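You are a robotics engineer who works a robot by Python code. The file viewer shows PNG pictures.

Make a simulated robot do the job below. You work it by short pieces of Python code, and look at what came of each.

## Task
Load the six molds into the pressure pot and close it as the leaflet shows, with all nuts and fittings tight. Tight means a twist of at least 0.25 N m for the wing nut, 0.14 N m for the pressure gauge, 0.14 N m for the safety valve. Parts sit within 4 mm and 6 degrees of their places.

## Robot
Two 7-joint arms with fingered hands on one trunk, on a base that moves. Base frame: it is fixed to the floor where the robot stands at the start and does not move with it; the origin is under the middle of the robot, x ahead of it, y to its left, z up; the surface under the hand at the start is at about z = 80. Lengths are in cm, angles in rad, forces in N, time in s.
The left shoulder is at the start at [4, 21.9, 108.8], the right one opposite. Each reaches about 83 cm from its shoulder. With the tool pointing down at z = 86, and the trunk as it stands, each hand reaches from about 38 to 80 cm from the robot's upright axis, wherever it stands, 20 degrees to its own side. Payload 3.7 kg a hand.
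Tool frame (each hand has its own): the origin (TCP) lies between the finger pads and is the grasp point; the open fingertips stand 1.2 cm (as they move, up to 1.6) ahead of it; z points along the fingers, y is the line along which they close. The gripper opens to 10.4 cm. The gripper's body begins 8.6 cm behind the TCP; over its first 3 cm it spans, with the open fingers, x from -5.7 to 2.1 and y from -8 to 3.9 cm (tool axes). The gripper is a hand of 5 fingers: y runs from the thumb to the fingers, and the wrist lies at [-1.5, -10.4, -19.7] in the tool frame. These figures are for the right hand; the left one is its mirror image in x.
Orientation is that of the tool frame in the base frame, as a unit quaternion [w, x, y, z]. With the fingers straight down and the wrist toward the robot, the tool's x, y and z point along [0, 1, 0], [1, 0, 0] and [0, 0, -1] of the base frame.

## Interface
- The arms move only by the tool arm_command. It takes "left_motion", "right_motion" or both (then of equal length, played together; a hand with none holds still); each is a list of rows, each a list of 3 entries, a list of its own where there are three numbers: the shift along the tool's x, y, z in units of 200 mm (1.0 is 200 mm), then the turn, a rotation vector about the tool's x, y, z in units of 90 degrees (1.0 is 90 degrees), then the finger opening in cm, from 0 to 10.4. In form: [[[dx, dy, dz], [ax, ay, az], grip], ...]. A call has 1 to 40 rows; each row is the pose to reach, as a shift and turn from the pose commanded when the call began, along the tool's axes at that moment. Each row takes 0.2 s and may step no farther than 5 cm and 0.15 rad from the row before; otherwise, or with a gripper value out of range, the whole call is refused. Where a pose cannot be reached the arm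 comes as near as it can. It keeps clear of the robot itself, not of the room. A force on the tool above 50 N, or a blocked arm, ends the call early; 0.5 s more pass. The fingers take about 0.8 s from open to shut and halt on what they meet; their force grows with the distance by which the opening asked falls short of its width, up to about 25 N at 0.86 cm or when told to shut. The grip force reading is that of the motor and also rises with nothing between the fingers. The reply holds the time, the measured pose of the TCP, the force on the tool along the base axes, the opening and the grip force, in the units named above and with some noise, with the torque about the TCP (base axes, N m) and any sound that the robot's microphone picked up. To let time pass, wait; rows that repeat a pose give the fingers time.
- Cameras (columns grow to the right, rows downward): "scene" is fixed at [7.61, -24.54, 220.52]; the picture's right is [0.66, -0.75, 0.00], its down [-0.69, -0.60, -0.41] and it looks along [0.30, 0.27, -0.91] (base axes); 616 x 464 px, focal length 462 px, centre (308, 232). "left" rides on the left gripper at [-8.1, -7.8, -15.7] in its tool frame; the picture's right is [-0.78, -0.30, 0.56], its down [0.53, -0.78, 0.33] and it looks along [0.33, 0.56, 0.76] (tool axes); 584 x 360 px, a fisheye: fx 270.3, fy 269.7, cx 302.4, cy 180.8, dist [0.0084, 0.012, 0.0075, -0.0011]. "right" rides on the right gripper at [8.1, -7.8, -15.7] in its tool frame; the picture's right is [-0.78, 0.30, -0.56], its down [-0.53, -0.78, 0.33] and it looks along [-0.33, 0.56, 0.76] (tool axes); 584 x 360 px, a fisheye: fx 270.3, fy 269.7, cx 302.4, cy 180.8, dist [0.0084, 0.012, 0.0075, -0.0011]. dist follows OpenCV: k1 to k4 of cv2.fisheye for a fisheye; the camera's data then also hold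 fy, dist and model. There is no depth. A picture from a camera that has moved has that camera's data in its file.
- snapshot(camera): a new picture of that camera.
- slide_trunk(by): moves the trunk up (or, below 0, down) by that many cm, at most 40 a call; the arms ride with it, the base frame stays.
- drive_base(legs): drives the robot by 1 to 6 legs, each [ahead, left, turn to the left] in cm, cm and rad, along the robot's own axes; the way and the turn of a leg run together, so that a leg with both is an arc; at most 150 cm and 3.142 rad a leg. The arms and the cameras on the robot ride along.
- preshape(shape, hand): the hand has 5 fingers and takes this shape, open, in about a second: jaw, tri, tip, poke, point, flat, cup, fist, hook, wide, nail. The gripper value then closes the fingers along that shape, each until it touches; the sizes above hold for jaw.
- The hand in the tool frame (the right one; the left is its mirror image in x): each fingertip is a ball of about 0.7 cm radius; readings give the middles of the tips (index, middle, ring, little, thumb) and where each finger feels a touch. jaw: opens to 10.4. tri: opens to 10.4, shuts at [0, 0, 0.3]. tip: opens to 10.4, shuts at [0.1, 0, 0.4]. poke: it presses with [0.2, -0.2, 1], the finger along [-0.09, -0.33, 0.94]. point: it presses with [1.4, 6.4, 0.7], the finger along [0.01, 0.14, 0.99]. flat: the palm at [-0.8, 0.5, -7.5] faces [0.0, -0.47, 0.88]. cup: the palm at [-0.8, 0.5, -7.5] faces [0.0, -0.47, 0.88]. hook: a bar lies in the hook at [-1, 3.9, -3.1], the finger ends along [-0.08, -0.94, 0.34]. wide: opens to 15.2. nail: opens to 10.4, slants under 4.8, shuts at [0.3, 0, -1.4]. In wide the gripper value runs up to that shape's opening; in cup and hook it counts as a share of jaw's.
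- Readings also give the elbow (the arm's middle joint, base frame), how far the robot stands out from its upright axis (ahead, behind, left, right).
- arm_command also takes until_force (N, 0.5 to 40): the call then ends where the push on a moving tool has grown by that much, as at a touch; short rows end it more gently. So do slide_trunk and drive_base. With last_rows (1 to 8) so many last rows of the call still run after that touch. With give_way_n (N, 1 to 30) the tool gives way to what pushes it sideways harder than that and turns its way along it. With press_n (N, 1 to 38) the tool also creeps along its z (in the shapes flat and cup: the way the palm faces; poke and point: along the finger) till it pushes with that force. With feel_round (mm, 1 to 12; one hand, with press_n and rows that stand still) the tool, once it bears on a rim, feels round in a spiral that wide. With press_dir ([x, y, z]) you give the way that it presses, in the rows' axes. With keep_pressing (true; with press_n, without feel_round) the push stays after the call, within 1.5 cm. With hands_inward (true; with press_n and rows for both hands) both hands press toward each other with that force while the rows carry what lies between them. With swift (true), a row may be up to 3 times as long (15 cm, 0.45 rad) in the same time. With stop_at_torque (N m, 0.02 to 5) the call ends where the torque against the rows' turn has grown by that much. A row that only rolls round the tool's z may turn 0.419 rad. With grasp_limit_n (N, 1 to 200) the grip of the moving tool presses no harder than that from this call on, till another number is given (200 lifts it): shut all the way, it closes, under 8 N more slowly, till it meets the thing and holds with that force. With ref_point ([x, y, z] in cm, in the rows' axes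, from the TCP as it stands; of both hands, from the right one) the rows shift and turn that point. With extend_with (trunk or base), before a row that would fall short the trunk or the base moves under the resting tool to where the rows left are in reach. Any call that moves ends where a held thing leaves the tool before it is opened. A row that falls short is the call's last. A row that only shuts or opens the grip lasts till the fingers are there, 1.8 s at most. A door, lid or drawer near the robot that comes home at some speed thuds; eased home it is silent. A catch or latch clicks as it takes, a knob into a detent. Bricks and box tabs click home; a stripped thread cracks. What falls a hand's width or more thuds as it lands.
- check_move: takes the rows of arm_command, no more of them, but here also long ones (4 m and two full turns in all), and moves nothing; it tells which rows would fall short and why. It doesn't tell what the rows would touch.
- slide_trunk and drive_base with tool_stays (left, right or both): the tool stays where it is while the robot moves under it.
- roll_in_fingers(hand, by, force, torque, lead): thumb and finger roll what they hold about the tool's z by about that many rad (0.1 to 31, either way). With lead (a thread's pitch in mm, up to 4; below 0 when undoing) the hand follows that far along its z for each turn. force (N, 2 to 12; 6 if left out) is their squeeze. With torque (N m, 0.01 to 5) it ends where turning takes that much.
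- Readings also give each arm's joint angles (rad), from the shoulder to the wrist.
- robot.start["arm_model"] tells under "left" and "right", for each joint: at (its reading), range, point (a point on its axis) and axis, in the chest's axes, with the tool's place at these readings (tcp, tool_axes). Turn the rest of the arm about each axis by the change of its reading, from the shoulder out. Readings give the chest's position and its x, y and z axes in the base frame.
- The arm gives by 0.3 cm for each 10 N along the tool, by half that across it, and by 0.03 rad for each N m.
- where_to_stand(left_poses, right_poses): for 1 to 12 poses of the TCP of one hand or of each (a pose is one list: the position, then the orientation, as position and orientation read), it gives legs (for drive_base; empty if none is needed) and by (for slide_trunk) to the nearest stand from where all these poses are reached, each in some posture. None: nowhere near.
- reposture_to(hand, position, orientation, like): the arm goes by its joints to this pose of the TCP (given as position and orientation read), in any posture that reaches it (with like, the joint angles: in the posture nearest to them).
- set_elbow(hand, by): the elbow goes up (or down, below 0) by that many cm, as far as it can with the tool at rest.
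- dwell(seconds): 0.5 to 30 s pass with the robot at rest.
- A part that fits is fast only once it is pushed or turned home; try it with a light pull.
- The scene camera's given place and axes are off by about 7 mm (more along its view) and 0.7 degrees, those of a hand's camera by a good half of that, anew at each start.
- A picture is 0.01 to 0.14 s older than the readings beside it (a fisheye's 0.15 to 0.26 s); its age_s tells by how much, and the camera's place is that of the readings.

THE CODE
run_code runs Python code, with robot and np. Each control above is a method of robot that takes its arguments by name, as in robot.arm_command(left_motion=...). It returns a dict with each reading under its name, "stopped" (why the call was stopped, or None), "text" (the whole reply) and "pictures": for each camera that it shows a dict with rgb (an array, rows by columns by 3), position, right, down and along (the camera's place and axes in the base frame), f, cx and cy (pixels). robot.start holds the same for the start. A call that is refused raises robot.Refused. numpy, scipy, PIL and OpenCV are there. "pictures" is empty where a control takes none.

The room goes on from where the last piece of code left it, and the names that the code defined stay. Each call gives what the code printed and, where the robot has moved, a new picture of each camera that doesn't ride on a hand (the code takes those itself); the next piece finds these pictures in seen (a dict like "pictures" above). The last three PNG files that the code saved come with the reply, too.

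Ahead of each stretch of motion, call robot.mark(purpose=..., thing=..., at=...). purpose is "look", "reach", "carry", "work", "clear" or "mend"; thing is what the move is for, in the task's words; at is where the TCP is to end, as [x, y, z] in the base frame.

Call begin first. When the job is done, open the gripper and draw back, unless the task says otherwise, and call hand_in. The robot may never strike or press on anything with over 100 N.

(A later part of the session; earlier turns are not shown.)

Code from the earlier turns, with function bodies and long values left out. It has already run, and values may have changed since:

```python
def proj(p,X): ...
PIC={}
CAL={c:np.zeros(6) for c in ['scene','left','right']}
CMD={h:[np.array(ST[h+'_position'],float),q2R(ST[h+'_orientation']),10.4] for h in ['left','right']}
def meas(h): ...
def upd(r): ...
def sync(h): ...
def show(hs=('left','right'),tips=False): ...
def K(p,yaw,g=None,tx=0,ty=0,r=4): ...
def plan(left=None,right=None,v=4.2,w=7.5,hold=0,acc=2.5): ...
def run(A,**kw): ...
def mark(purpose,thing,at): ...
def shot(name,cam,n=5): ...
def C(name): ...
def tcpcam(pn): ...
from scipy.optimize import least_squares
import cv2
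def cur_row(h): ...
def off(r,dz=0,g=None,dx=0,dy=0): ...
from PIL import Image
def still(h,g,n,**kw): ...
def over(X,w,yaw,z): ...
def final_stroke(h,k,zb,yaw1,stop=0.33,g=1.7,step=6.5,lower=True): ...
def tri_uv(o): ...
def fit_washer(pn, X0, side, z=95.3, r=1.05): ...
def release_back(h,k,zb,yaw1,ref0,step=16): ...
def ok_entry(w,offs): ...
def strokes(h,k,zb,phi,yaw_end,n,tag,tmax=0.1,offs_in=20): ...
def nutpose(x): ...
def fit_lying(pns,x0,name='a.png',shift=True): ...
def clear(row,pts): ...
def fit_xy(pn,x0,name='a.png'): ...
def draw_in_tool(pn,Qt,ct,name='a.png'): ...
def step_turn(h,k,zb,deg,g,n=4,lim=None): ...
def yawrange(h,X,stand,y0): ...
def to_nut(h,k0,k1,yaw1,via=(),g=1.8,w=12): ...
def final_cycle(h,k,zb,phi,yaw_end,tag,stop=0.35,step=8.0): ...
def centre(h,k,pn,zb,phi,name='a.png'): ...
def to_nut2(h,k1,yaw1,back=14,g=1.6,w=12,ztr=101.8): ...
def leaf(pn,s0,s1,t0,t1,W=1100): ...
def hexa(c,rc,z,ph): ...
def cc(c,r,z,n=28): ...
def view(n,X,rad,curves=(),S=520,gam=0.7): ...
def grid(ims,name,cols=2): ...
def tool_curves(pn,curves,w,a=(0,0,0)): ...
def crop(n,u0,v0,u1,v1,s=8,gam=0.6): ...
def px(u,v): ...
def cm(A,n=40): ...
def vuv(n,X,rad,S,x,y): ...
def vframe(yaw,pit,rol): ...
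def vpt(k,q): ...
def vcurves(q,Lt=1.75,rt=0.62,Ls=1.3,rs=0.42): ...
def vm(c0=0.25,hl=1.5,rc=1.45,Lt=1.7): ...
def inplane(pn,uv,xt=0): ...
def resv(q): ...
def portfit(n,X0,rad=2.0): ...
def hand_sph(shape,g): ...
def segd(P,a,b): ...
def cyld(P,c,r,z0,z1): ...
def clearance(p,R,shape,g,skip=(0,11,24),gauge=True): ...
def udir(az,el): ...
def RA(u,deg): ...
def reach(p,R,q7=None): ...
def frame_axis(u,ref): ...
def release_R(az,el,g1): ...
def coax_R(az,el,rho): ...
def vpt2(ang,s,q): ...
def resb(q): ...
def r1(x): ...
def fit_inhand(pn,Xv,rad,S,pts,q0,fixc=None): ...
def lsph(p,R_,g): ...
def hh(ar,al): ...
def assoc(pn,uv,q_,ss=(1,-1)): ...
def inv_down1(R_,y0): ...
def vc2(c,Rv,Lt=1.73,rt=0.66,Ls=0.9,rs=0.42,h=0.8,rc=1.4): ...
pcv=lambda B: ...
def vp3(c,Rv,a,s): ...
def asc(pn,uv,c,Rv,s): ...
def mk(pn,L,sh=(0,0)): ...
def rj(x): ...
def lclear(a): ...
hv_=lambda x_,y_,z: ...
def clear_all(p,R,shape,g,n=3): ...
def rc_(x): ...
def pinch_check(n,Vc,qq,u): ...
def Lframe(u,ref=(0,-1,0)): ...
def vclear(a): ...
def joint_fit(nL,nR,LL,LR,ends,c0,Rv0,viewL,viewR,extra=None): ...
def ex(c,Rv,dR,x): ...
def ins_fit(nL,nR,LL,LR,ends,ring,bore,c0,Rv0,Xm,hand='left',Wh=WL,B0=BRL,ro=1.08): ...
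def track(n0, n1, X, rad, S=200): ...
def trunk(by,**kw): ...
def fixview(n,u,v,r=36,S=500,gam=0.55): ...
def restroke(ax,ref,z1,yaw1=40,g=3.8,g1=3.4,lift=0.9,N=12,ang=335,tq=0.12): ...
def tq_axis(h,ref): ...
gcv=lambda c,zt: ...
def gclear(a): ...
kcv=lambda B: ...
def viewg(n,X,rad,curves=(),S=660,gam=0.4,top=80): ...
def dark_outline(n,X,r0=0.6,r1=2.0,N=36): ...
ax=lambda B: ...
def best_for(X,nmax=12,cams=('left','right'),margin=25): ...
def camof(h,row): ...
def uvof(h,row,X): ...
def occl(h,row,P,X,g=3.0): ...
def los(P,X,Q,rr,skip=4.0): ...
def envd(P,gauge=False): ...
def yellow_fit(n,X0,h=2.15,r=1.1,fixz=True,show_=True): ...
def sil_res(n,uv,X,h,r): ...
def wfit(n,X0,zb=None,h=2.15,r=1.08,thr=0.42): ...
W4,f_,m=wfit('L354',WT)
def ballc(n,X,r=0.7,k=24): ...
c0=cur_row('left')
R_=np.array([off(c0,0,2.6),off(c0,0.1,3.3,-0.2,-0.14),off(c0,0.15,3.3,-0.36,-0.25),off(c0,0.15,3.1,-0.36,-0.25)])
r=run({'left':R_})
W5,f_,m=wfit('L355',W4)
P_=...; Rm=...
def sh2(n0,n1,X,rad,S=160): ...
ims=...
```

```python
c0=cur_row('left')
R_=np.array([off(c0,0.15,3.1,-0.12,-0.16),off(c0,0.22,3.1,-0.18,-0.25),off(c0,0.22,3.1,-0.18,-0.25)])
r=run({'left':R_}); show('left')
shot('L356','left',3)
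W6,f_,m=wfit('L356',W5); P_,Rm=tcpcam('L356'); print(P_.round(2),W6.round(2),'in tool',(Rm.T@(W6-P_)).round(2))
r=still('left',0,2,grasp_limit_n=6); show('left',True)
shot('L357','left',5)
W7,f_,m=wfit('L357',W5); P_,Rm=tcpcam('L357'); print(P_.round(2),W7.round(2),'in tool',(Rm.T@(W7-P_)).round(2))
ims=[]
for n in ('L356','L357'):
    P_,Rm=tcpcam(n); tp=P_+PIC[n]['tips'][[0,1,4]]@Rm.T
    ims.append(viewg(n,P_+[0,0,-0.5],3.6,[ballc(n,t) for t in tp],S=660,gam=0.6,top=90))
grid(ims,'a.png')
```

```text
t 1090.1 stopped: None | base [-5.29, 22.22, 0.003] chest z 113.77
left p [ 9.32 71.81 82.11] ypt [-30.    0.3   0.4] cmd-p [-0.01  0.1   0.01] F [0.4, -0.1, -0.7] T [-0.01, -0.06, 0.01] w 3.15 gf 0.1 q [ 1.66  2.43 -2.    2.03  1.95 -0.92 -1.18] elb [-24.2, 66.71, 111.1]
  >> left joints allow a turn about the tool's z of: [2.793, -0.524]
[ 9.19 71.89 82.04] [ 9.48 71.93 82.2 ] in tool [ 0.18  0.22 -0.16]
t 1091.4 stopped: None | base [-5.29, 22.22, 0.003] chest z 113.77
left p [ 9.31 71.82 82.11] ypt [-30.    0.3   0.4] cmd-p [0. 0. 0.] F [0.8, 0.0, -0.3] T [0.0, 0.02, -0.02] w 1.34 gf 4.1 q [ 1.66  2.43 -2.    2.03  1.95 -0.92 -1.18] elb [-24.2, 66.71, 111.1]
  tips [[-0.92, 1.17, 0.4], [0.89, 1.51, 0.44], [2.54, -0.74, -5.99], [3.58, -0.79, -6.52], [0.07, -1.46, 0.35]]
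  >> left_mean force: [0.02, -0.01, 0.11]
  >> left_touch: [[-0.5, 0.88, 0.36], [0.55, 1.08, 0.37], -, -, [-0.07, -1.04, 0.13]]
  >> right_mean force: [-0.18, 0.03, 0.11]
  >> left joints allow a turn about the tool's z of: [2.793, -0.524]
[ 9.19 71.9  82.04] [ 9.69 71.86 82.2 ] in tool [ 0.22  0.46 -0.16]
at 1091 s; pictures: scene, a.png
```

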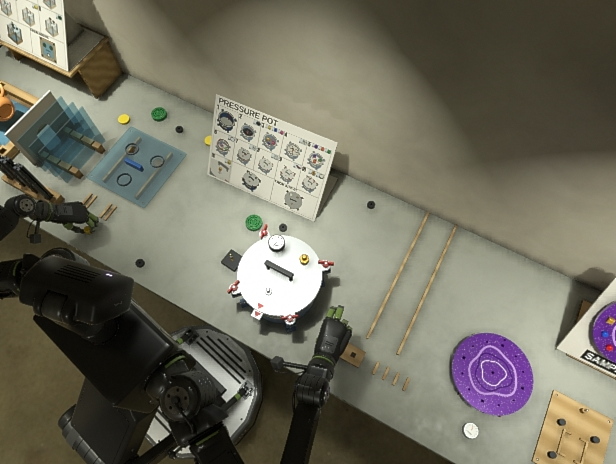

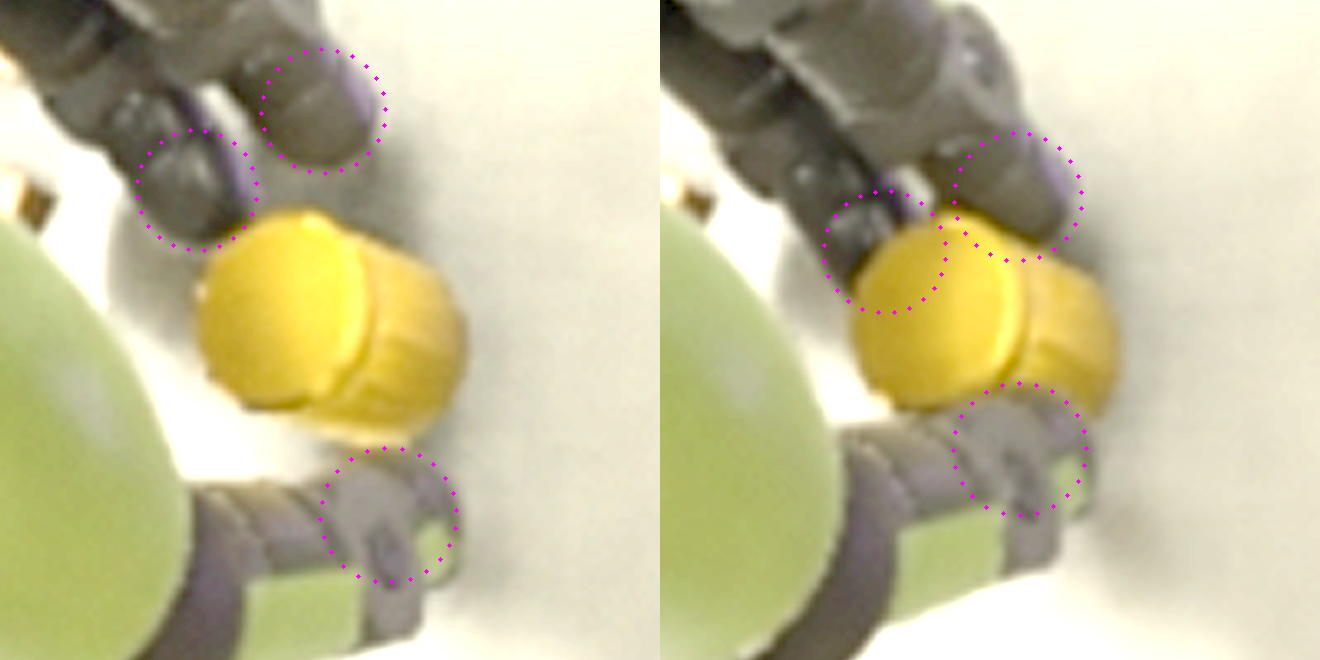

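```python
c0=cur_row('left'); WG=np.array([0.15,0.03])
VT=np.array([30.5,8.8,97.85])
th=over(VT,WG,-70,101.0)
A=plan(left=[K(c0[:3]+[0,0,7],-30,0,r=4),K([17,52,98],-42,0,r=10),K([28.5,20,104],-65,0,r=6),K([th[0],th[1],103.6],-70,0,r=2),K(th,-70,0)],v=3.4,acc=4,hold=1)
for a in A['left']: print(a.round(1),lclear(a),hh(cur_row('right'),a))
t=cm(A); print(t[:300])
if 'every row' in t:
    mark('carry','yellow weight',over(VT,WG,-70,98.05).tolist())
    r=run(A); show('left',True); show('right')
    shot('L358','left',5); shot('R358','right',5)
    grid([view('L358',np.array([30.6,8.8,98.5]),4,[cc(VT,0.4,97.85,16),cc(VT,1.0,96.0,24)],S=660),view('R358',np.array([30.6,8.8,98.5]),4,[cc(VT,0.4,97.85,16),cc(VT,1.0,96.0,24)],S=660)],'a.png')
```

```text
[  9.3  71.8  82.5 -30.    0.3   0.4   0. ] 1.3 75.3
[  9.3  71.8  83.8 -30.    0.2   0.3   0. ] 2.5 75.1
[  9.3  71.8  85.9 -30.    0.1   0.2   0. ] 4.6 75.0
[  9.6  71.   88.6 -30.5   0.    0.1   0. ] 7.4 74.1
[ 10.6  68.5  90.6 -32.    0.    0.    0. ] 9.3 71.3
[ 11.7  65.6  91.9 -33.8   0.    0.    0. ] 10.6 68.2
[ 12.8  62.7  93.2 -35.5   0.    0.    0. ] 11.9 65.1
[ 13.9  59.9  94.5 -37.2   0.    0.    0. ] 13.2 62.0
[ 15.1  57.   95.7 -39.    0.    0.    0. ] 14.4 58.9
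[ 16.2  54.   96.8 -40.9   0.    0.    0. ] 15.5 55.8
[ 17.3  51.   97.8 -42.9   0.    0.    0. ] 16.5 52.7
[ 18.4  48.   98.6 -45.    0.    0.    0. ] 17.4 49.6
[ 19.6  44.9  99.3 -47.1   0.    0.    0. ] 18.1 46.5
[ 20.7  41.8  99.9 -49.3   0.    0.    0. ] 18.7 43.4
[ 21.8  38.7 100.5 -51.6   0.    0.    0. ] 17.5 40.4
[ 22.9  35.6 101.1 -53.8   0.    0.    0. ] 15.0 37.4
[ 24.   32.5 101.7 -56.    0.    0.    0. ] 12.7 34.4
[ 25.1  29.4 102.2 -58.3   0.    0.    0. ] 10.4 31.5
[ 26.3  26.3 102.8 -60.5   0.    0.    0. ] 8.5 28.7
[ 27.3  23.1 103.4 -62.7   0.    0.    0. ] 6.9 26.0
[ 28.3  19.9 103.7 -64.7   0.    0.    0. ] 5.6 23.3
[ 29.   16.7 103.8 -66.4   0.    0.    0. ] 5.4 20.6
[ 29.6  13.4 103.8 -68.    0.    0.    0. ] 5.2 17.8
[ 30.1  10.5 103.7 -69.2   0.    0.    0. ] 4.6 14.9
[ 30.3   8.8 102.7 -70.    0.    0.    0. ] 3.6 13.1
[ 30.3   8.8 101.4 -70.    0.    0.    0. ] 2.3 13.1
[ 30.3   8.8 101.  -70.    0.    0.    0. ] 1.9 13.2
[ 30.3   8.8 101.  -70.    0.    0.    0. ] 1.9 13.2
left hand would fall short: row 9, 10, 11, 12, 13, 14, 15, 16, 17, 18, 19, 20, 21, 22, 23, 24, 25, 26, 27, 28 (row 9: joint 4 at its end (1 is at the shoulder); short by 1.1 cm and 0.0 rad; another posture of the arm reaches the last pose; with extend_with the robot looks for a place from which the
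at 1091 s; pictures: scene
```

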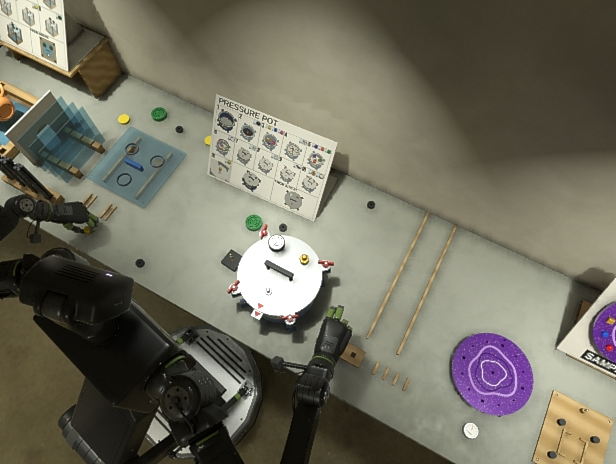

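```python
ok=False
for mid in ([26,62,96],[30,62,96],[33,62,96]):
    A=plan(left=[K(c0[:3]+[0,0,6],-30,0,r=4),K(mid,-42,0,r=12),K([mid[0]+6,38,103.5],-56,0,r=10),K([th[0],th[1]+0.3,104.2],-70,0,r=2.5),K(th,-70,0)],v=3.4,acc=4,hold=1)
    t=cm(A); print(mid,len(A['left']),t[:200],min(lclear(a) for a in A['left'][3:-4]))
    if 'every row' in t: ok=True; break
if ok:
    print(A['left'].round(1)[-8:])
    mark('carry','yellow weight',over(VT,WG,-70,98.05).tolist())
    r=run(A); show('left',True); show('right')
    shot('L358','left',5); shot('R358','right',5)
    grid([view('L358',np.array([30.6,8.8,98.5]),4,[cc(VT,0.4,97.85,16),cc(VT,1.0,96.0,24)],S=660),view('R358',np.array([30.6,8.8,98.5]),4,[cc(VT,0.4,97.85,16),cc(VT,1.0,96.0,24)],S=660)],'a.png')
```

```text
[26, 62, 96] 30 every row is in reach
left fingertips at the last pose, as now bent (base frame): [[29.9, 7.3, 100.4], [31.7, 7.7, 100.4], [32.4, 10.2, 106.7], [33.4, 10.7, 107.3], [29.8, 10.2, 100.5]] 4.5
[[ 31.   19.7 103.9 -64.9   0.    0.    0. ]
 [ 30.8  16.4 104.  -66.5   0.    0.    0. ]
 [ 30.6  13.1 104.1 -68.    0.    0.    0. ]
 [ 30.4  10.2 104.  -69.4   0.    0.    0. ]
 [ 30.3   8.9 102.6 -70.    0.    0.    0. ]
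 [ 30.3   8.8 101.4 -70.    0.    0.    0. ]
 [ 30.3   8.8 101.  -70.    0.    0.    0. ]
 [ 30.3   8.8 101.  -70.    0.    0.    0. ]]
t 1098.3 stopped: None | base [-5.29, 22.22, 0.003] chest z 114.15
left p [ 30.37   8.59 100.71] ypt [-69.7  -0.    0.1] cmd-p [-0.02  0.19  0.29] F [-1.0, -0.2, -0.7] T [0.03, 0.02, 0.0] w 1.23 gf 5.7 q [ 1.68  0.18 -1.47  1.87  1.39 -1.08  0.55] elb [29.75, 48.3, 118.13]
  tips [[-0.94, 1.17, 0.36], [0.88, 1.5, 0.43], [2.42, -0.45, -6.4], [3.7, -0.51, -7.14], [0.17, -1.56, 0.31]]
  >> left_touch: [[-0.5, 0.82, 0.41], [0.58, 1.04, 0.41], -, -, [0.12, -0.9, 0.3]]
  >> left joints allow a turn about the tool's z of: [2.094, -2.094]
t 1098.3 stopped: None | base [-5.29, 22.22, 0.003] chest z 114.15
right p [ 35.01 -10.88  97.7 ] ypt [ 19.8 -30.2   0.1] cmd-p [-0.01  0.08  0.1 ] F [0.3, -0.9, 0.3] T [0.0, -0.01, 0.01] w 5.64 gf 0.0 q [ 1.93  1.92 -2.04  2.34 -2.    0.41 -2.87] elb [-9.59, -29.75, 110.22]
  >> left_touch: [[-0.5, 0.82, 0.41], [0.58, 1.04, 0.41], -, -, [0.12, -0.9, 0.3]]
  >> left joints allow a turn about the tool's z of: [2.094, -2.094]
at 1098 s; pictures: scene, a.png
```

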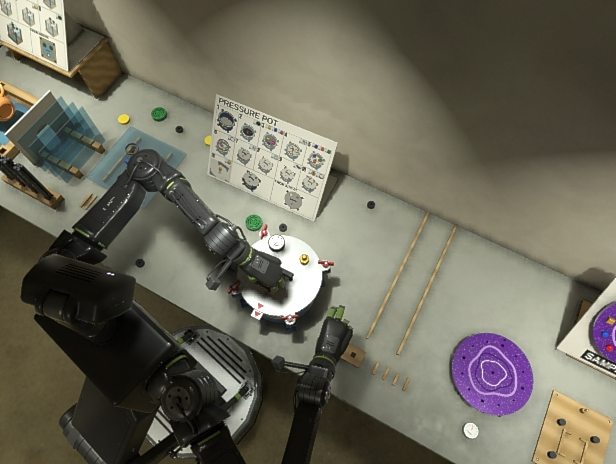

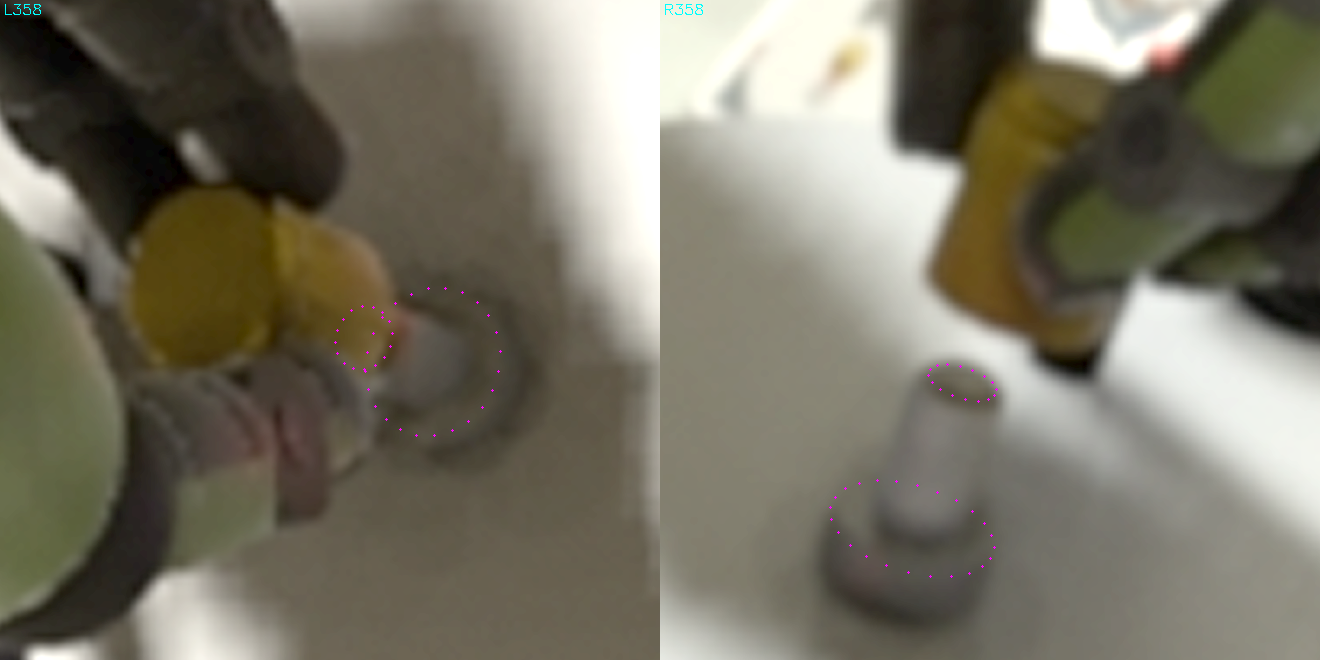

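```python
shot('L358','left',12); shot('R358','right',12)
Xc=np.array([30.5,8.7,98.5])
def vg(n,curves=(),rad=3.2,S=900,top=70,gam=0.7):
    im=viewg(n,Xc,rad,curves,S=S,gam=gam,top=top)
    return im
Image.fromarray(vg('L358',top=80)).save('a.png'); Image.fromarray(vg('R358',top=70)).save('b.png')
print(C('L358')['position'].round(1),C('R358')['position'].round(1),tcpcam('L358')[0].round(2))
```

```text
[ 20.3  13.4 116.4] [ 18.   -8.3 107.4] [ 30.34   8.7  100.82]
at 1098 s; pictures: a.png, b.png
```

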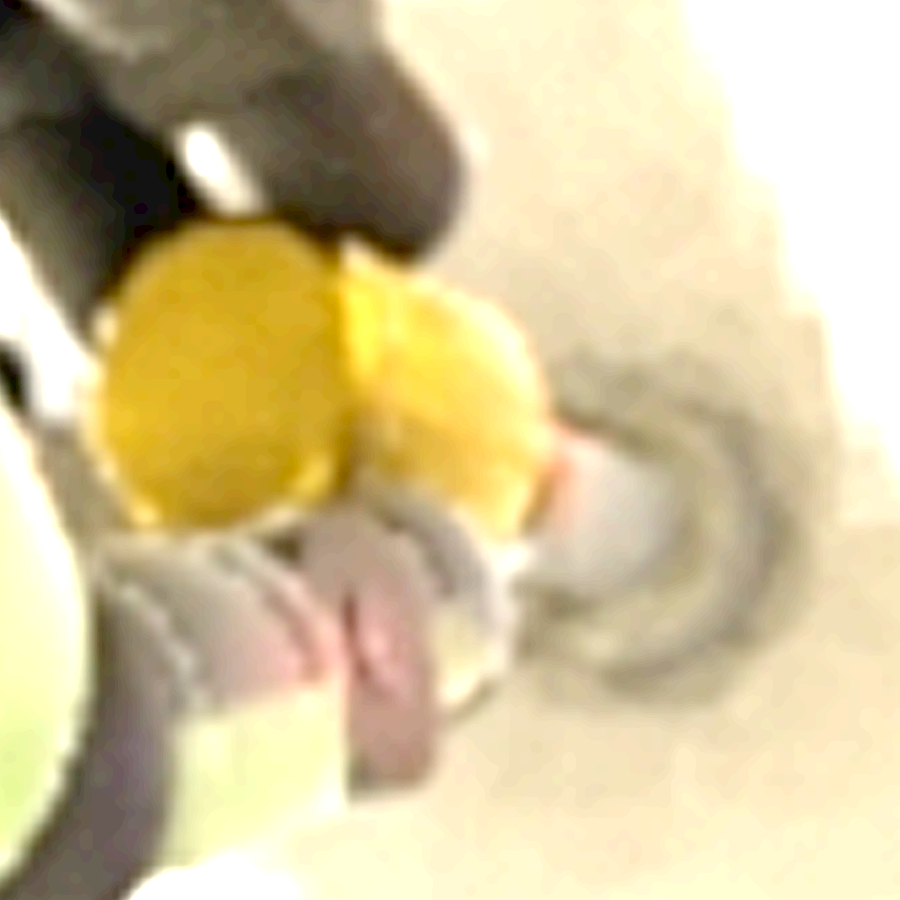

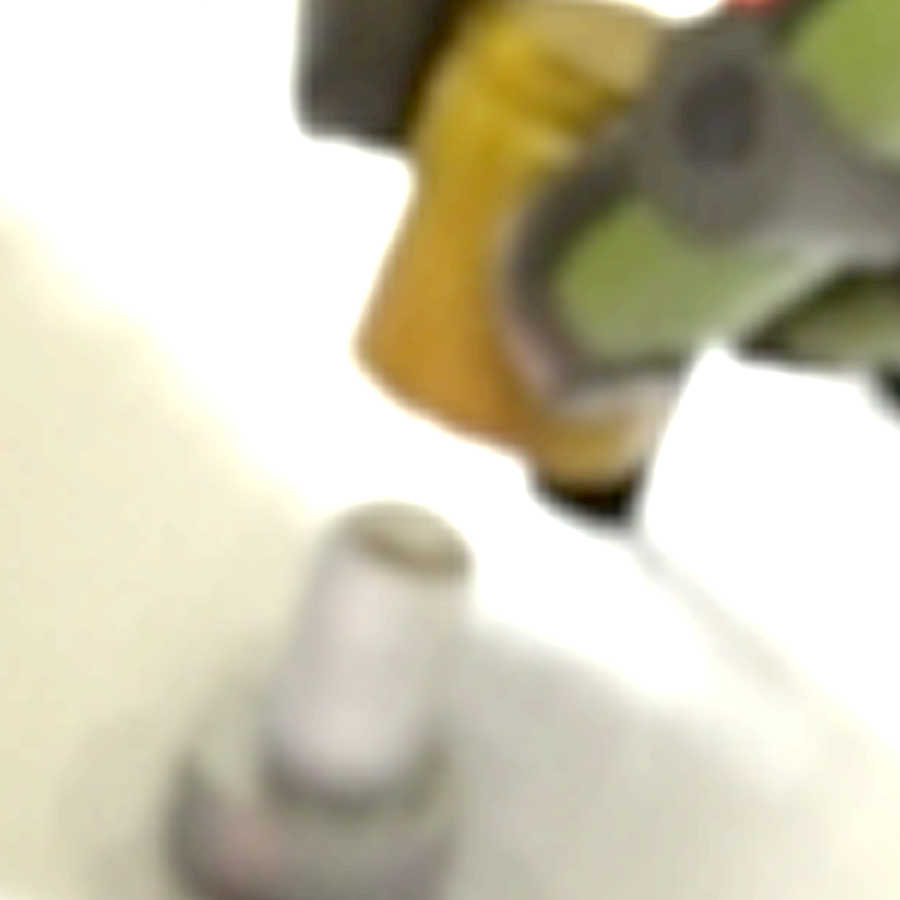

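```python
def U(n,pts,X=Xc,rad=3.2,S=900): return np.array([vuv(n,X,rad,S,x,y) for x,y in pts])
def ring3(c,a,r,k=120):
    a=a/np.linalg.norm(a); e1=np.cross(a,[0,1.,0]); e1/=np.linalg.norm(e1); e2=np.cross(a,e1); t=np.linspace(0,2*np.pi,k,endpoint=False)
    return c+r*(np.cos(t)[:,None]*e1+np.sin(t)[:,None]*e2)
def dpoly(Q,uv):
    A_=Q; B_=np.roll(Q,-1,0); d=B_-A_; o=[]
    for q in uv:
        t=np.clip(((q-A_)*d).sum(1)/(d*d).sum(1),0,1); e=q-A_-t[:,None]*d; i=np.linalg.norm(e,axis=1).argmin(); o.append(np.linalg.norm(e[i])*np.sign(np.dot(e[i],A_[i]-Q.mean(0))))
    return np.array(o)
from scipy.spatial import ConvexHull
def hullp(p,P): Q=proj(p,P); return Q[ConvexHull(Q).vertices]
pL,pR=C('L358'),C('R358')
Lt=U('L358',[(235,218),(160,245),(112,320),(95,410),(112,490),(160,530),(215,530),(290,505),(345,440),(350,360),(335,270),(290,230)])
Lb=U('L358',[(430,272),(480,298),(525,335),(548,400),(548,460),(530,515)])
Lf=U('L358',[(690,420),(735,460),(750,520),(735,590),(690,640),(630,665),(570,650)]); Lp=U('L358',[(665,520),(650,470),(630,580),(590,440),(580,598)])
Rw=U('R358',[(410,190),(385,270),(360,340),(375,385),(440,425),(510,448),(580,482),(625,478),(655,440),(690,355),(520,0),(600,2),(440,70)])
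Rp=U('R358',[(315,560),(290,650),(268,740),(470,590),(450,680),(430,760),(395,503),(345,795)])
def wres(x):
    B=x[:3]; a=np.r_[x[3:5],1]; a/=np.linalg.norm(a); r=x[5]; T_=B+x[6]*a; P=np.r_[ring3(B,a,r),ring3(T_,a,r)]
    return np.r_[dpoly(proj(pL,ring3(T_,a,r)),Lt),dpoly(hullp(pL,P),Lb),dpoly(hullp(pR,P),Rw),(x[6]-2.15)*4]
sw=least_squares(wres,[30.5,8.7,98.8,0,0,1.1,2.15]); print('weight',sw.x.round(3),sw.fun.round(1))
Zu=np.array([0,0,1.])
def vres(x):
    V=x[:3]; P=np.r_[ring3(V,Zu,0.42),ring3(V-[0,0,0.1],Zu,0.5),ring3(V-[0,0,x[3]],Zu,0.5)]
    return np.r_[dpoly(proj(pL,ring3(V-[0,0,x[3]],Zu,1.0)),Lf),dpoly(hullp(pL,P),Lp),dpoly(hullp(pR,P),Rp),(x[3]-1.85)*4]
sv=least_squares(vres,[30.5,8.8,97.85,1.85]); print('vent',sv.x.round(3),sv.fun.round(1))
print('offset vent-weight',(sv.x[:3]-sw.x[:3]).round(2))
B=sw.x[:3]; a=np.r_[sw.x[3:5],1]; a/=np.linalg.norm(a); V=sv.x[:3]
cur=[ring3(B,a,sw.x[5],36),ring3(B+sw.x[6]*a,a,sw.x[5],36),ring3(V,Zu,0.45,16),ring3(V-[0,0,sv.x[3]],Zu,0.5,16),ring3(V-[0,0,sv.x[3]],Zu,1.0,28)]
grid([vg('L358',cur,S=660,top=85),vg('R358',cur,S=660,top=75)],'a.png')
```

```text
weight [30.58  8.56 98.94  0.03  0.06  1.05  2.26] [-0.2 -0.2 -0.8 -0.5  0.4  0.2 -0.8 -0.2  0.5 -0.5  0.4  0.  -0.1 -0.5  0.4  0.9  1.5  2.  -0.7 -1.2 -1.3 -1.3 -1.1 -1.2  0.7  0.8  0.5  0.4 -0.2  1.1  0.6  0.4]
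vent [30.51  8.86 97.8   1.89] [ 0.4  1.4  1.7  1.8  1.4  1.1  0.2 -0.7  0.4 -0.7  0.9  1.2  0.1 -0.2 -0.8  0.6  1.5  2.2  0.  -2.5  0.1]
offset vent-weight [-0.07  0.3  -1.14]
at 1098 s; pictures: a.png
```

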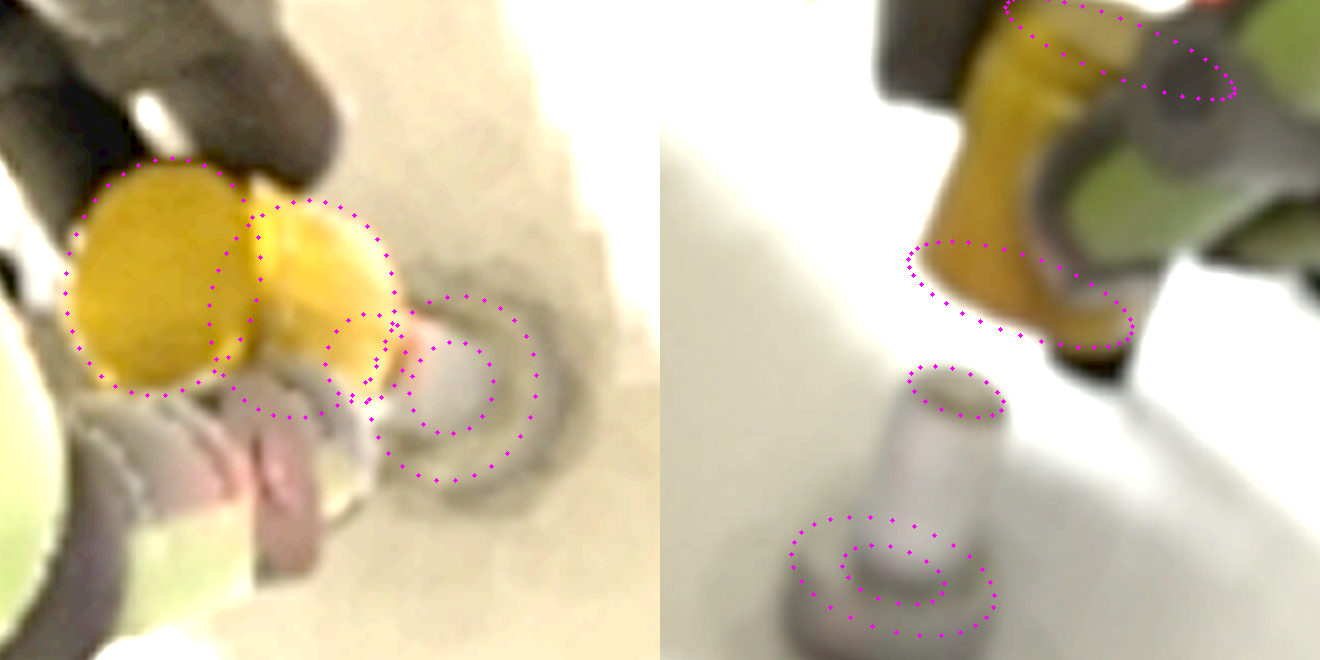

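```python
def joint(pL,pR,Lt,Lb,Lf,Lp,Rw,Rp,x0=None):
    def f(x):
        B=x[:3]; a=np.r_[x[3:5],1]; a/=np.linalg.norm(a); r=x[5]; T_=B+x[6]*a; P=np.r_[ring3(B,a,r),ring3(T_,a,r)]
        V=x[7:10]; h=x[10]; PV=np.r_[ring3(V,Zu,0.42),ring3(V-[0,0,0.1],Zu,0.5),ring3(V-[0,0,h],Zu,0.5)]; o=x[11:13]
        return np.r_[dpoly(proj(pL,ring3(T_,a,r)),Lt),dpoly(hullp(pL,P),Lb),dpoly(hullp(pR,P),Rw+o),(x[6]-2.15)*6,x[3:5]*10,
                     dpoly(proj(pL,ring3(V-[0,0,h],Zu,1.0)),Lf),dpoly(hullp(pL,PV),Lp),dpoly(hullp(pR,PV),Rp+o),(h-1.85)*6,o*0.1]
    s=least_squares(f,x0 if x0 is not None else [30.5,8.7,98.8,0,0,1.1,2.15,30.5,8.8,97.85,1.85,0,0]); return s
sj=joint(pL,pR,Lt,Lb,Lf,Lp,Rw,Rp); x=sj.x; print(x.round(3)); print(sj.fun.round(1)); print('offset',(x[7:10]-x[:3]).round(2))
Jc=np.linalg.inv(sj.jac.T@sj.jac)*0.5**2; E=np.zeros((3,13)); E[:,7:10]=np.eye(3); E[:,:3]=-np.eye(3); print(np.sqrt(np.diag(E@Jc@E.T)).round(3),np.sqrt(np.diag(Jc))[3:5].round(3))
```

```text
[30.12  8.84 99.56  0.04  0.03  1.01  2.23 30.03  9.07 98.51  1.71 -4.34 -9.41]
[-0.2  0.3 -0.3 -0.2  0.5  0.1 -0.9 -0.3  0.3 -0.8 -0.1 -0.2  0.4 -0.2 -0.1 -0.1  0.2  0.6  0.4 -0.3 -0.7 -0.3 -0.4 -0.8  0.9  0.7  0.1 -0.2 -0.8  0.3  2.   0.5  0.4
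  0.3 -0.3  0.6  0.8  0.9  0.6  0.4 -0.3 -1.4  0.  -1.2  0.6  0.9  0.7  0.4 -0.3 -0.3  0.6  1.3 -0.4 -0.7 -0.9 -0.4 -0.9]
offset [-0.09  0.24 -1.05]
[0.03 0.03 0.05] [0.01 0.01]
at 1098 s; pictures: none, as the robot has not moved
```

```python
P_,Rm=tcpcam('L358'); u0,v0=proj(pL,P_+[0,0,-1.0]); print(u0,v0,np.round(inv_down1(Rm,-70),2),np.round(inv_down1(tcpcam('L357')[1],-30),2))
def fv(n,top):
    r=34;S=660;a=np.linspace(-r,r,S); gu,gv=np.meshgrid(u0+a,v0+a); im=cv2.remap(C(n)['rgb'],gu.astype(np.float32),gv.astype(np.float32),cv2.INTER_CUBIC).astype(float)
    im=(255*np.clip(im/np.percentile(im,top),0,1)**0.7).astype(np.uint8).copy()
    for k in range(0,S,60):
        for l in range(0,S,60): cv2.circle(im,(k,l),1,(255,0,255),-1)
    return im
grid([fv('L357',92),fv('L358',92)],'a.png')
```

```text
313.013148841869 228.40853661738768 [-69.67  -0.02   0.05] [-29.92   0.3    0.37]
at 1098 s; pictures: a.png
```

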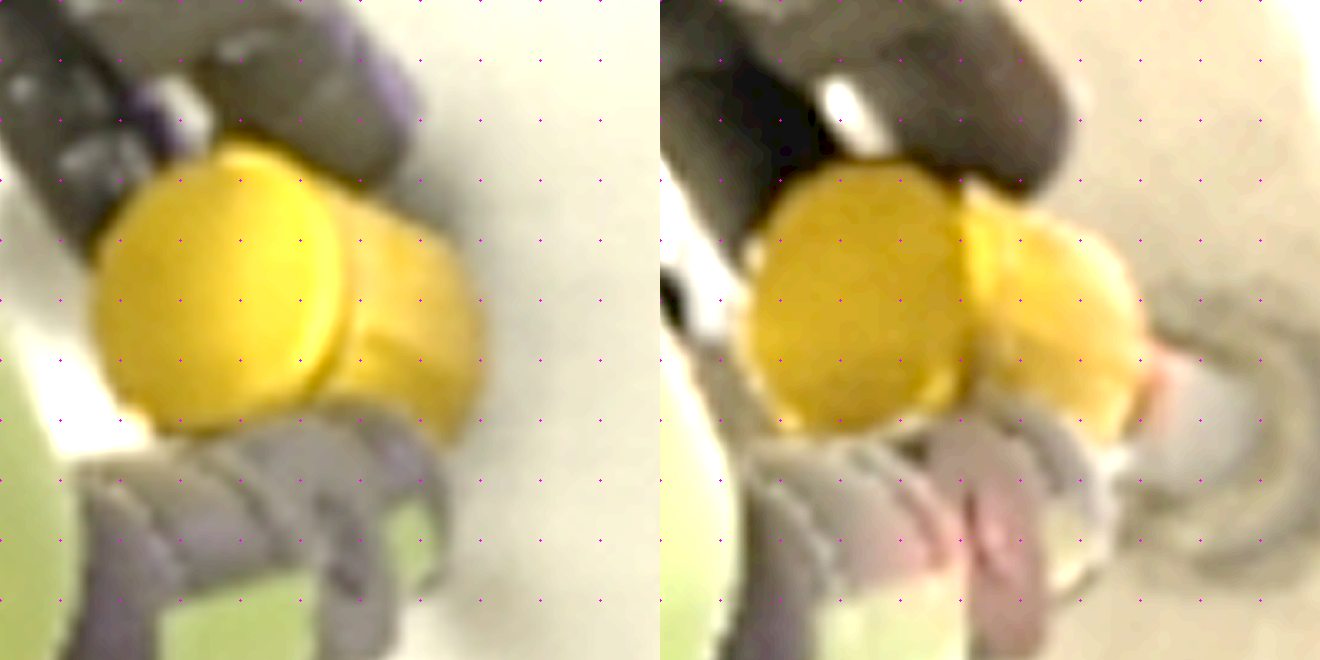

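```python
Rm=meas('left')[1]
dsh=Rm.T@np.array([-0.08,0.26,-0.4]); rv=Rm.T@np.array([0.028,-0.042,0])
rows=[[(dsh*s/20).tolist(),(rv*s/(np.pi/2)).tolist(),0.] for s in (0.25,0.65,1,1,1)]
r=upd(robot.arm_command(left_motion=rows,ref_point=[0.15,0.03,2.0])); sync('left'); CMD['left'][2]=0; show('left',True)
shot('L359','left',12); shot('R359','right',12); print(tcpcam('L359')[0].round(2))
Xc=np.array([30.5,8.8,98.4])
Image.fromarray(vg('L359',top=84)).save('a.png'); Image.fromarray(vg('R359',top=85)).save('b.png')
```

```text
t 1099.5 stopped: None | base [-5.29, 22.22, 0.003] chest z 114.15
left p [ 30.23   8.87 100.36] ypt [-69.7   0.9   2.8] cmd-p [0. 0. 0.] F [-0.1, 0.1, 0.2] T [0.02, 0.03, -0.04] w 1.2 gf 5.4 q [ 1.7   0.16 -1.49  1.89  1.35 -1.11  0.58] elb [30.09, 47.81, 118.37]
  tips [[-0.85, 1.18, 0.36], [0.88, 1.5, 0.43], [2.42, -0.45, -6.4], [3.7, -0.51, -7.14], [-0.04, -1.56, 0.26]]
  >> left_mean force: [0.61, 0.66, -0.54]
  >> left_touch: [[-0.57, 0.79, 0.42], [0.56, 0.97, 0.33], -, -, [0.12, -0.95, 0.31]]
  >> right_mean force: [0.45, 0.25, -0.5]
  >> left joints allow a turn about the tool's z of: [2.269, -1.92]
[ 30.03   8.94 100.38]
at 1099 s; pictures: scene, a.png, b.png
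```

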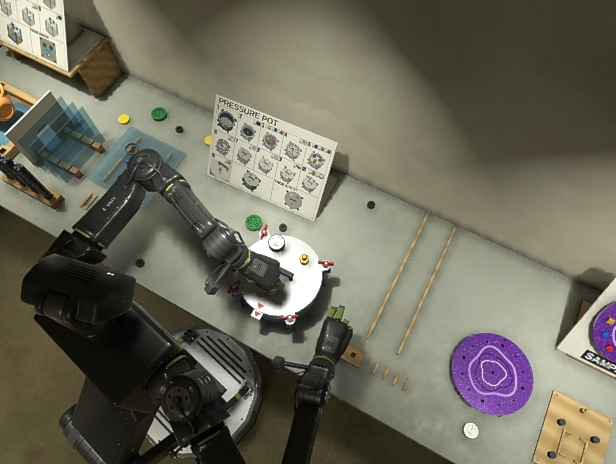

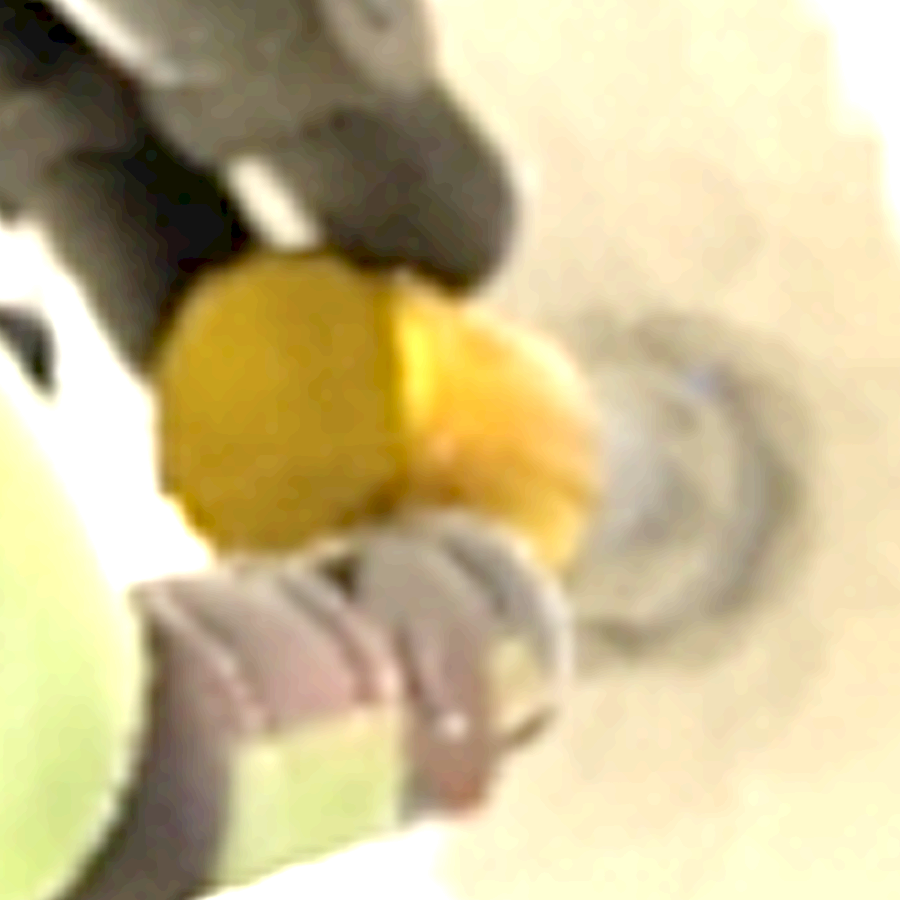

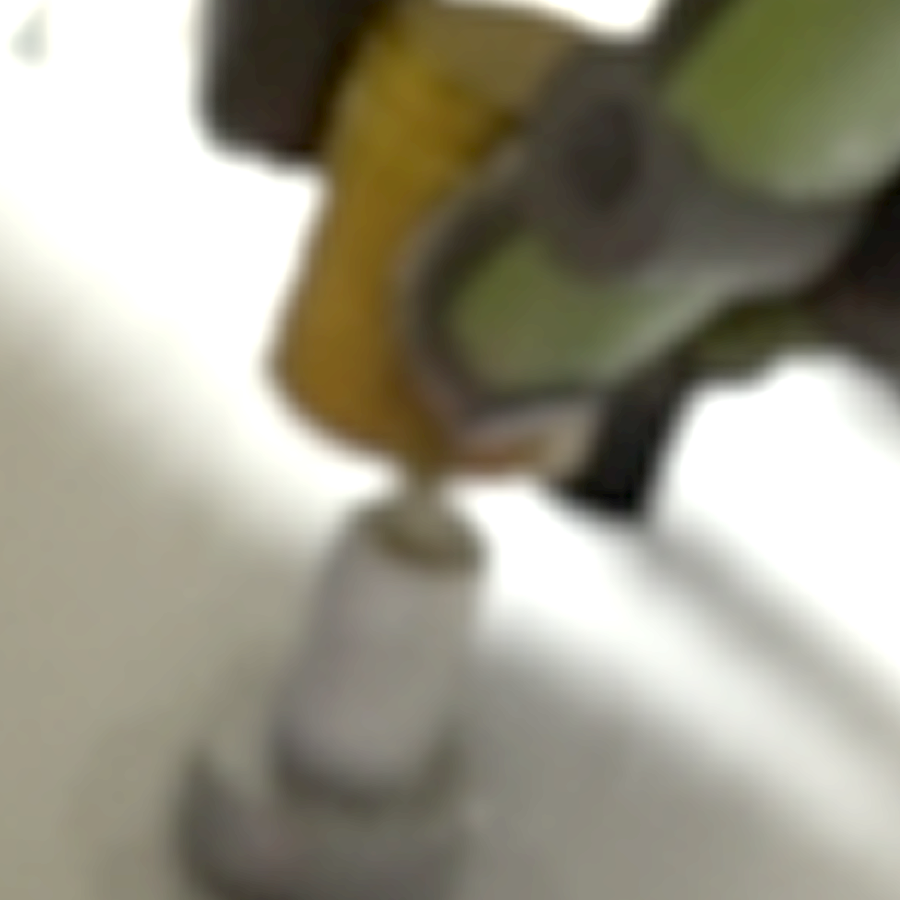

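```python
def U2(n,pts): return U(n,pts,X=Xc)
pL,pR=C('L359'),C('R359')
Lt=U2('L359',[(290,252),(215,275),(170,335),(155,420),(172,500),(220,550),(270,555),(345,525),(400,465),(402,385),(385,295),(340,262)])
Lb=U2('L359',[(470,305),(530,332),(578,375),(600,440),(597,500),(577,555)])
Lf=U2('L359',[(660,355),(715,400),(745,470),(735,550),(690,610),(630,628),(590,620)]); Lp=U2('L359',[(668,480),(650,425),(645,535)])
Rw=U2('R359',[(328,185),(298,275),(272,360),(295,405),(350,445),(480,475),(540,478),(575,465),(597,420),(430,3),(530,12),(350,65)])
Rp=U2('R359',[(325,570),(300,655),(275,740),(482,590),(462,680),(440,765),(355,800),(465,520),(365,508)])
sj=joint(pL,pR,Lt,Lb,Lf,Lp,Rw,Rp); x=sj.x; print(x.round(3)); print(sj.fun.round(1)); print('offset',(x[7:10]-x[:3]).round(2))
B=x[:3]; a=np.r_[x[3:5],1]; a/=np.linalg.norm(a); V=x[7:10]
cur=[ring3(B,a,x[5],36),ring3(B+x[6]*a,a,x[5],36),ring3(V,Zu,0.45,16),ring3(V-[0,0,x[10]],Zu,0.5,16),ring3(V-[0,0,x[10]],Zu,1.0,28)]
def drawo(n,cur,o,S=660,top=85):
    im=vg(n,S=S,top=top); p=C(n); u,v=proj(p,Xc); r=3.2/np.linalg.norm(Xc-p['position'])*p['f']
    for M in cur:
        for q_ in proj(p,M)-o: cv2.circle(im,(int(round((q_[0]-u+r)/(2*r)*(S-1))),int(round((q_[1]-v+r)/(2*r)*(S-1)))),2,(255,0,255),-1)
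    return im
grid([drawo('L359',cur,0),drawo('R359',cur,x[11:13])],'a.png')
```

```text
[29.82  9.12 99.2  -0.02 -0.01  0.99  2.23 30.07  8.92 98.44  1.73 -3.37 -8.07]
[-0.5  0.4  0.2 -0.5 -0.5 -0.4 -0.9 -0.7  0.2 -1.2 -0.3 -0.6 -0.1 -0.4 -0.3 -0.   0.4  1.   0.5  0.3 -0.1 -0.3 -0.  -0.5  0.2  1.   1.2 -0.5 -0.2  2.3  0.5 -0.2 -0.1
  0.7 -0.   0.4  0.9  1.2  0.6  0.  -1.2  0.4 -1.1  0.6  0.3  0.1 -0.3  0.6  1.3 -0.6 -0.2 -0.2 -0.7 -0.3 -0.8]
offset [ 0.25 -0.2  -0.76]
at 1099 s; pictures: a.png
```

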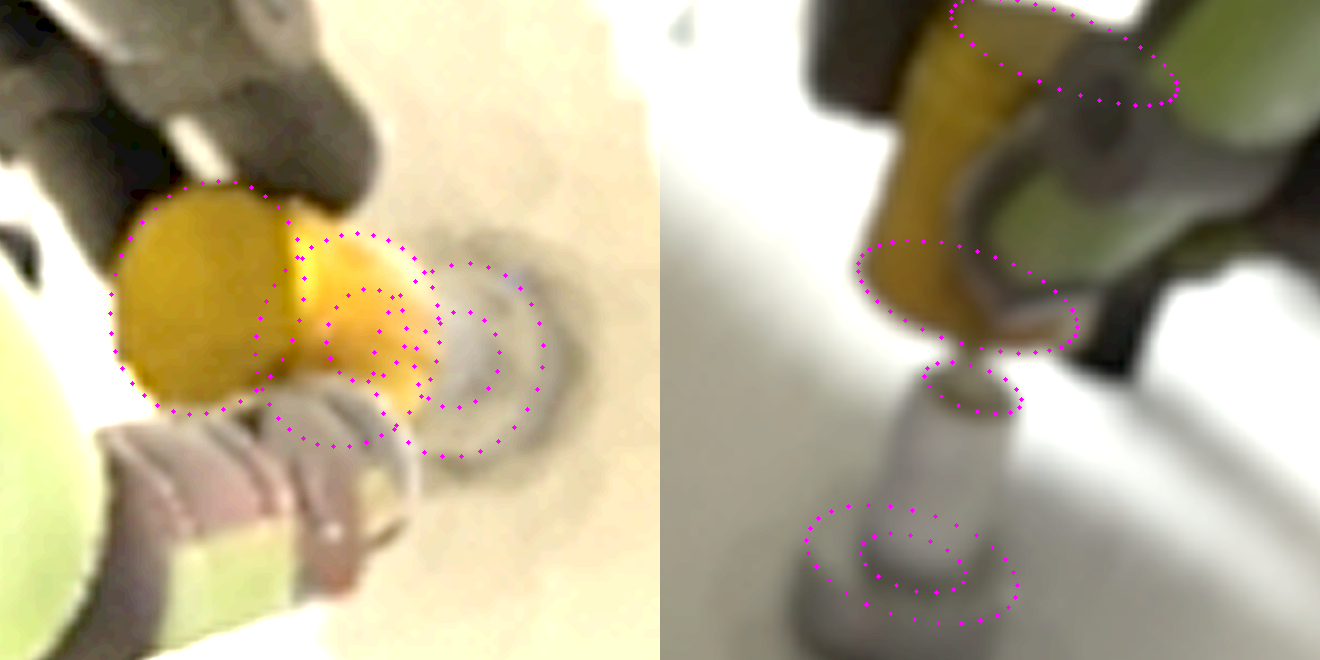

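```python
u0,v0=proj(C('R359'),Xc)
def fv(n,top,u0,v0,r=40,S=660):
    a=np.linspace(-r,r,S); gu,gv=np.meshgrid(u0+a,v0+a); im=cv2.remap(C(n)['rgb'],gu.astype(np.float32),gv.astype(np.float32),cv2.INTER_CUBIC).astype(float)
    im=(255*np.clip(im/np.percentile(im,top),0,1)**0.6).astype(np.uint8).copy()
    for k in range(0,S,60):
        for l in range(0,S,60): cv2.circle(im,(k,l),1,(255,0,255),-1)
    return im
grid([fv('R358',99,u0,v0),fv('R359',99,u0,v0)],'a.png')
p=C('R359'); d=np.array([np.cos(np.radians(-35)),np.sin(np.radians(-35)),0]); print((proj(p,Xc+d)-proj(p,Xc))*660/80,(proj(p,Xc+Zu)-proj(p,Xc))*660/80)
```

```text
[98.31 32.94] [ 37.94 -97.62]
at 1099 s; pictures: a.png
```

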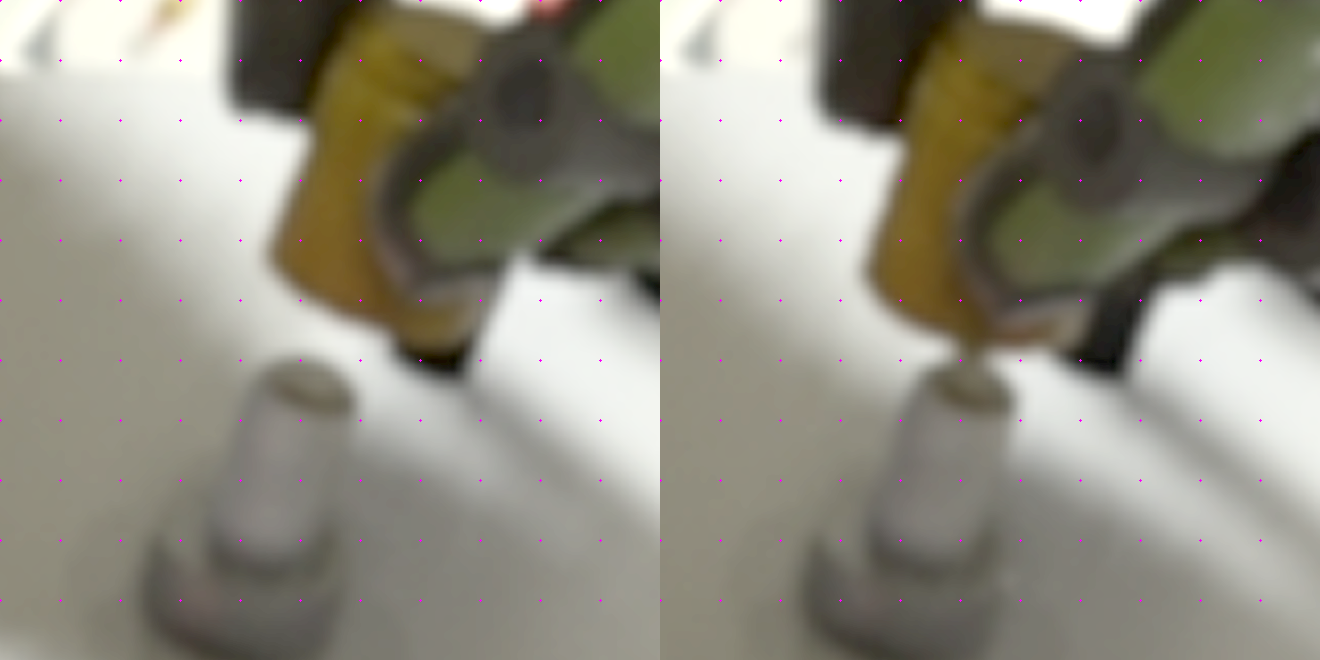

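```python
Rm=meas('left')[1]
dsh=Rm.T@np.array([0.19,-0.15,-0.05])
rows=[[(dsh*s/20).tolist(),[0,0,0],0.] for s in (0.4,0.8,1,1)]
r=upd(robot.arm_command(left_motion=rows)); sync('left'); CMD['left'][2]=0; show('left',True)
shot('L360','left',12); shot('R360','right',12); print(tcpcam('L360')[0].round(2))
def pshift(n0,n1,u,v,r):
    a=np.linspace(-r,r,int(8*r)); gu,gv=np.meshgrid(u+a,v+a)
    I=[cv2.remap(C(n)['rgb'].astype(np.float32).mean(2),gu.astype(np.float32),gv.astype(np.float32),cv2.INTER_CUBIC) for n in (n0,n1)]
    W=np.eye(2,3,dtype=np.float32); cc_,W=cv2.findTransformECC(I[0],I[1],W,cv2.MOTION_TRANSLATION,(3,100,1e-6),None,5); return W[:,2]*2*r/(len(a)-1),round(cc_,3)
grid([fv('R359',99,u0,v0),fv('R360',99,u0,v0),vg('L359',S=660,top=88),vg('L360',S=660,top=88)],'a.png')
```

```text
t 1100.3 stopped: None | base [-5.29, 22.22, 0.003] chest z 114.15
left p [ 30.24   8.87 100.28] ypt [-69.7   0.9   2.8] cmd-p [0. 0. 0.] F [0.3, -0.5, -0.1] T [-0.02, 0.01, -0.04] w 1.2 gf 5.9 q [ 1.7   0.16 -1.49  1.89  1.35 -1.1   0.58] elb [29.96, 47.9, 118.17]
  tips [[-0.85, 1.18, 0.36], [0.88, 1.5, 0.43], [2.42, -0.45, -6.4], [3.7, -0.51, -7.14], [-0.04, -1.56, 0.26]]
  >> left_touch: [[-0.47, 0.78, 0.47], [0.59, 1.01, 0.37], -, -, [0.11, -0.97, 0.27]]
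  >> left joints allow a turn about the tool's z of: [2.094, -1.92]
[ 30.21   8.82 100.4 ]
at 1100 s; pictures: scene, a.png
```

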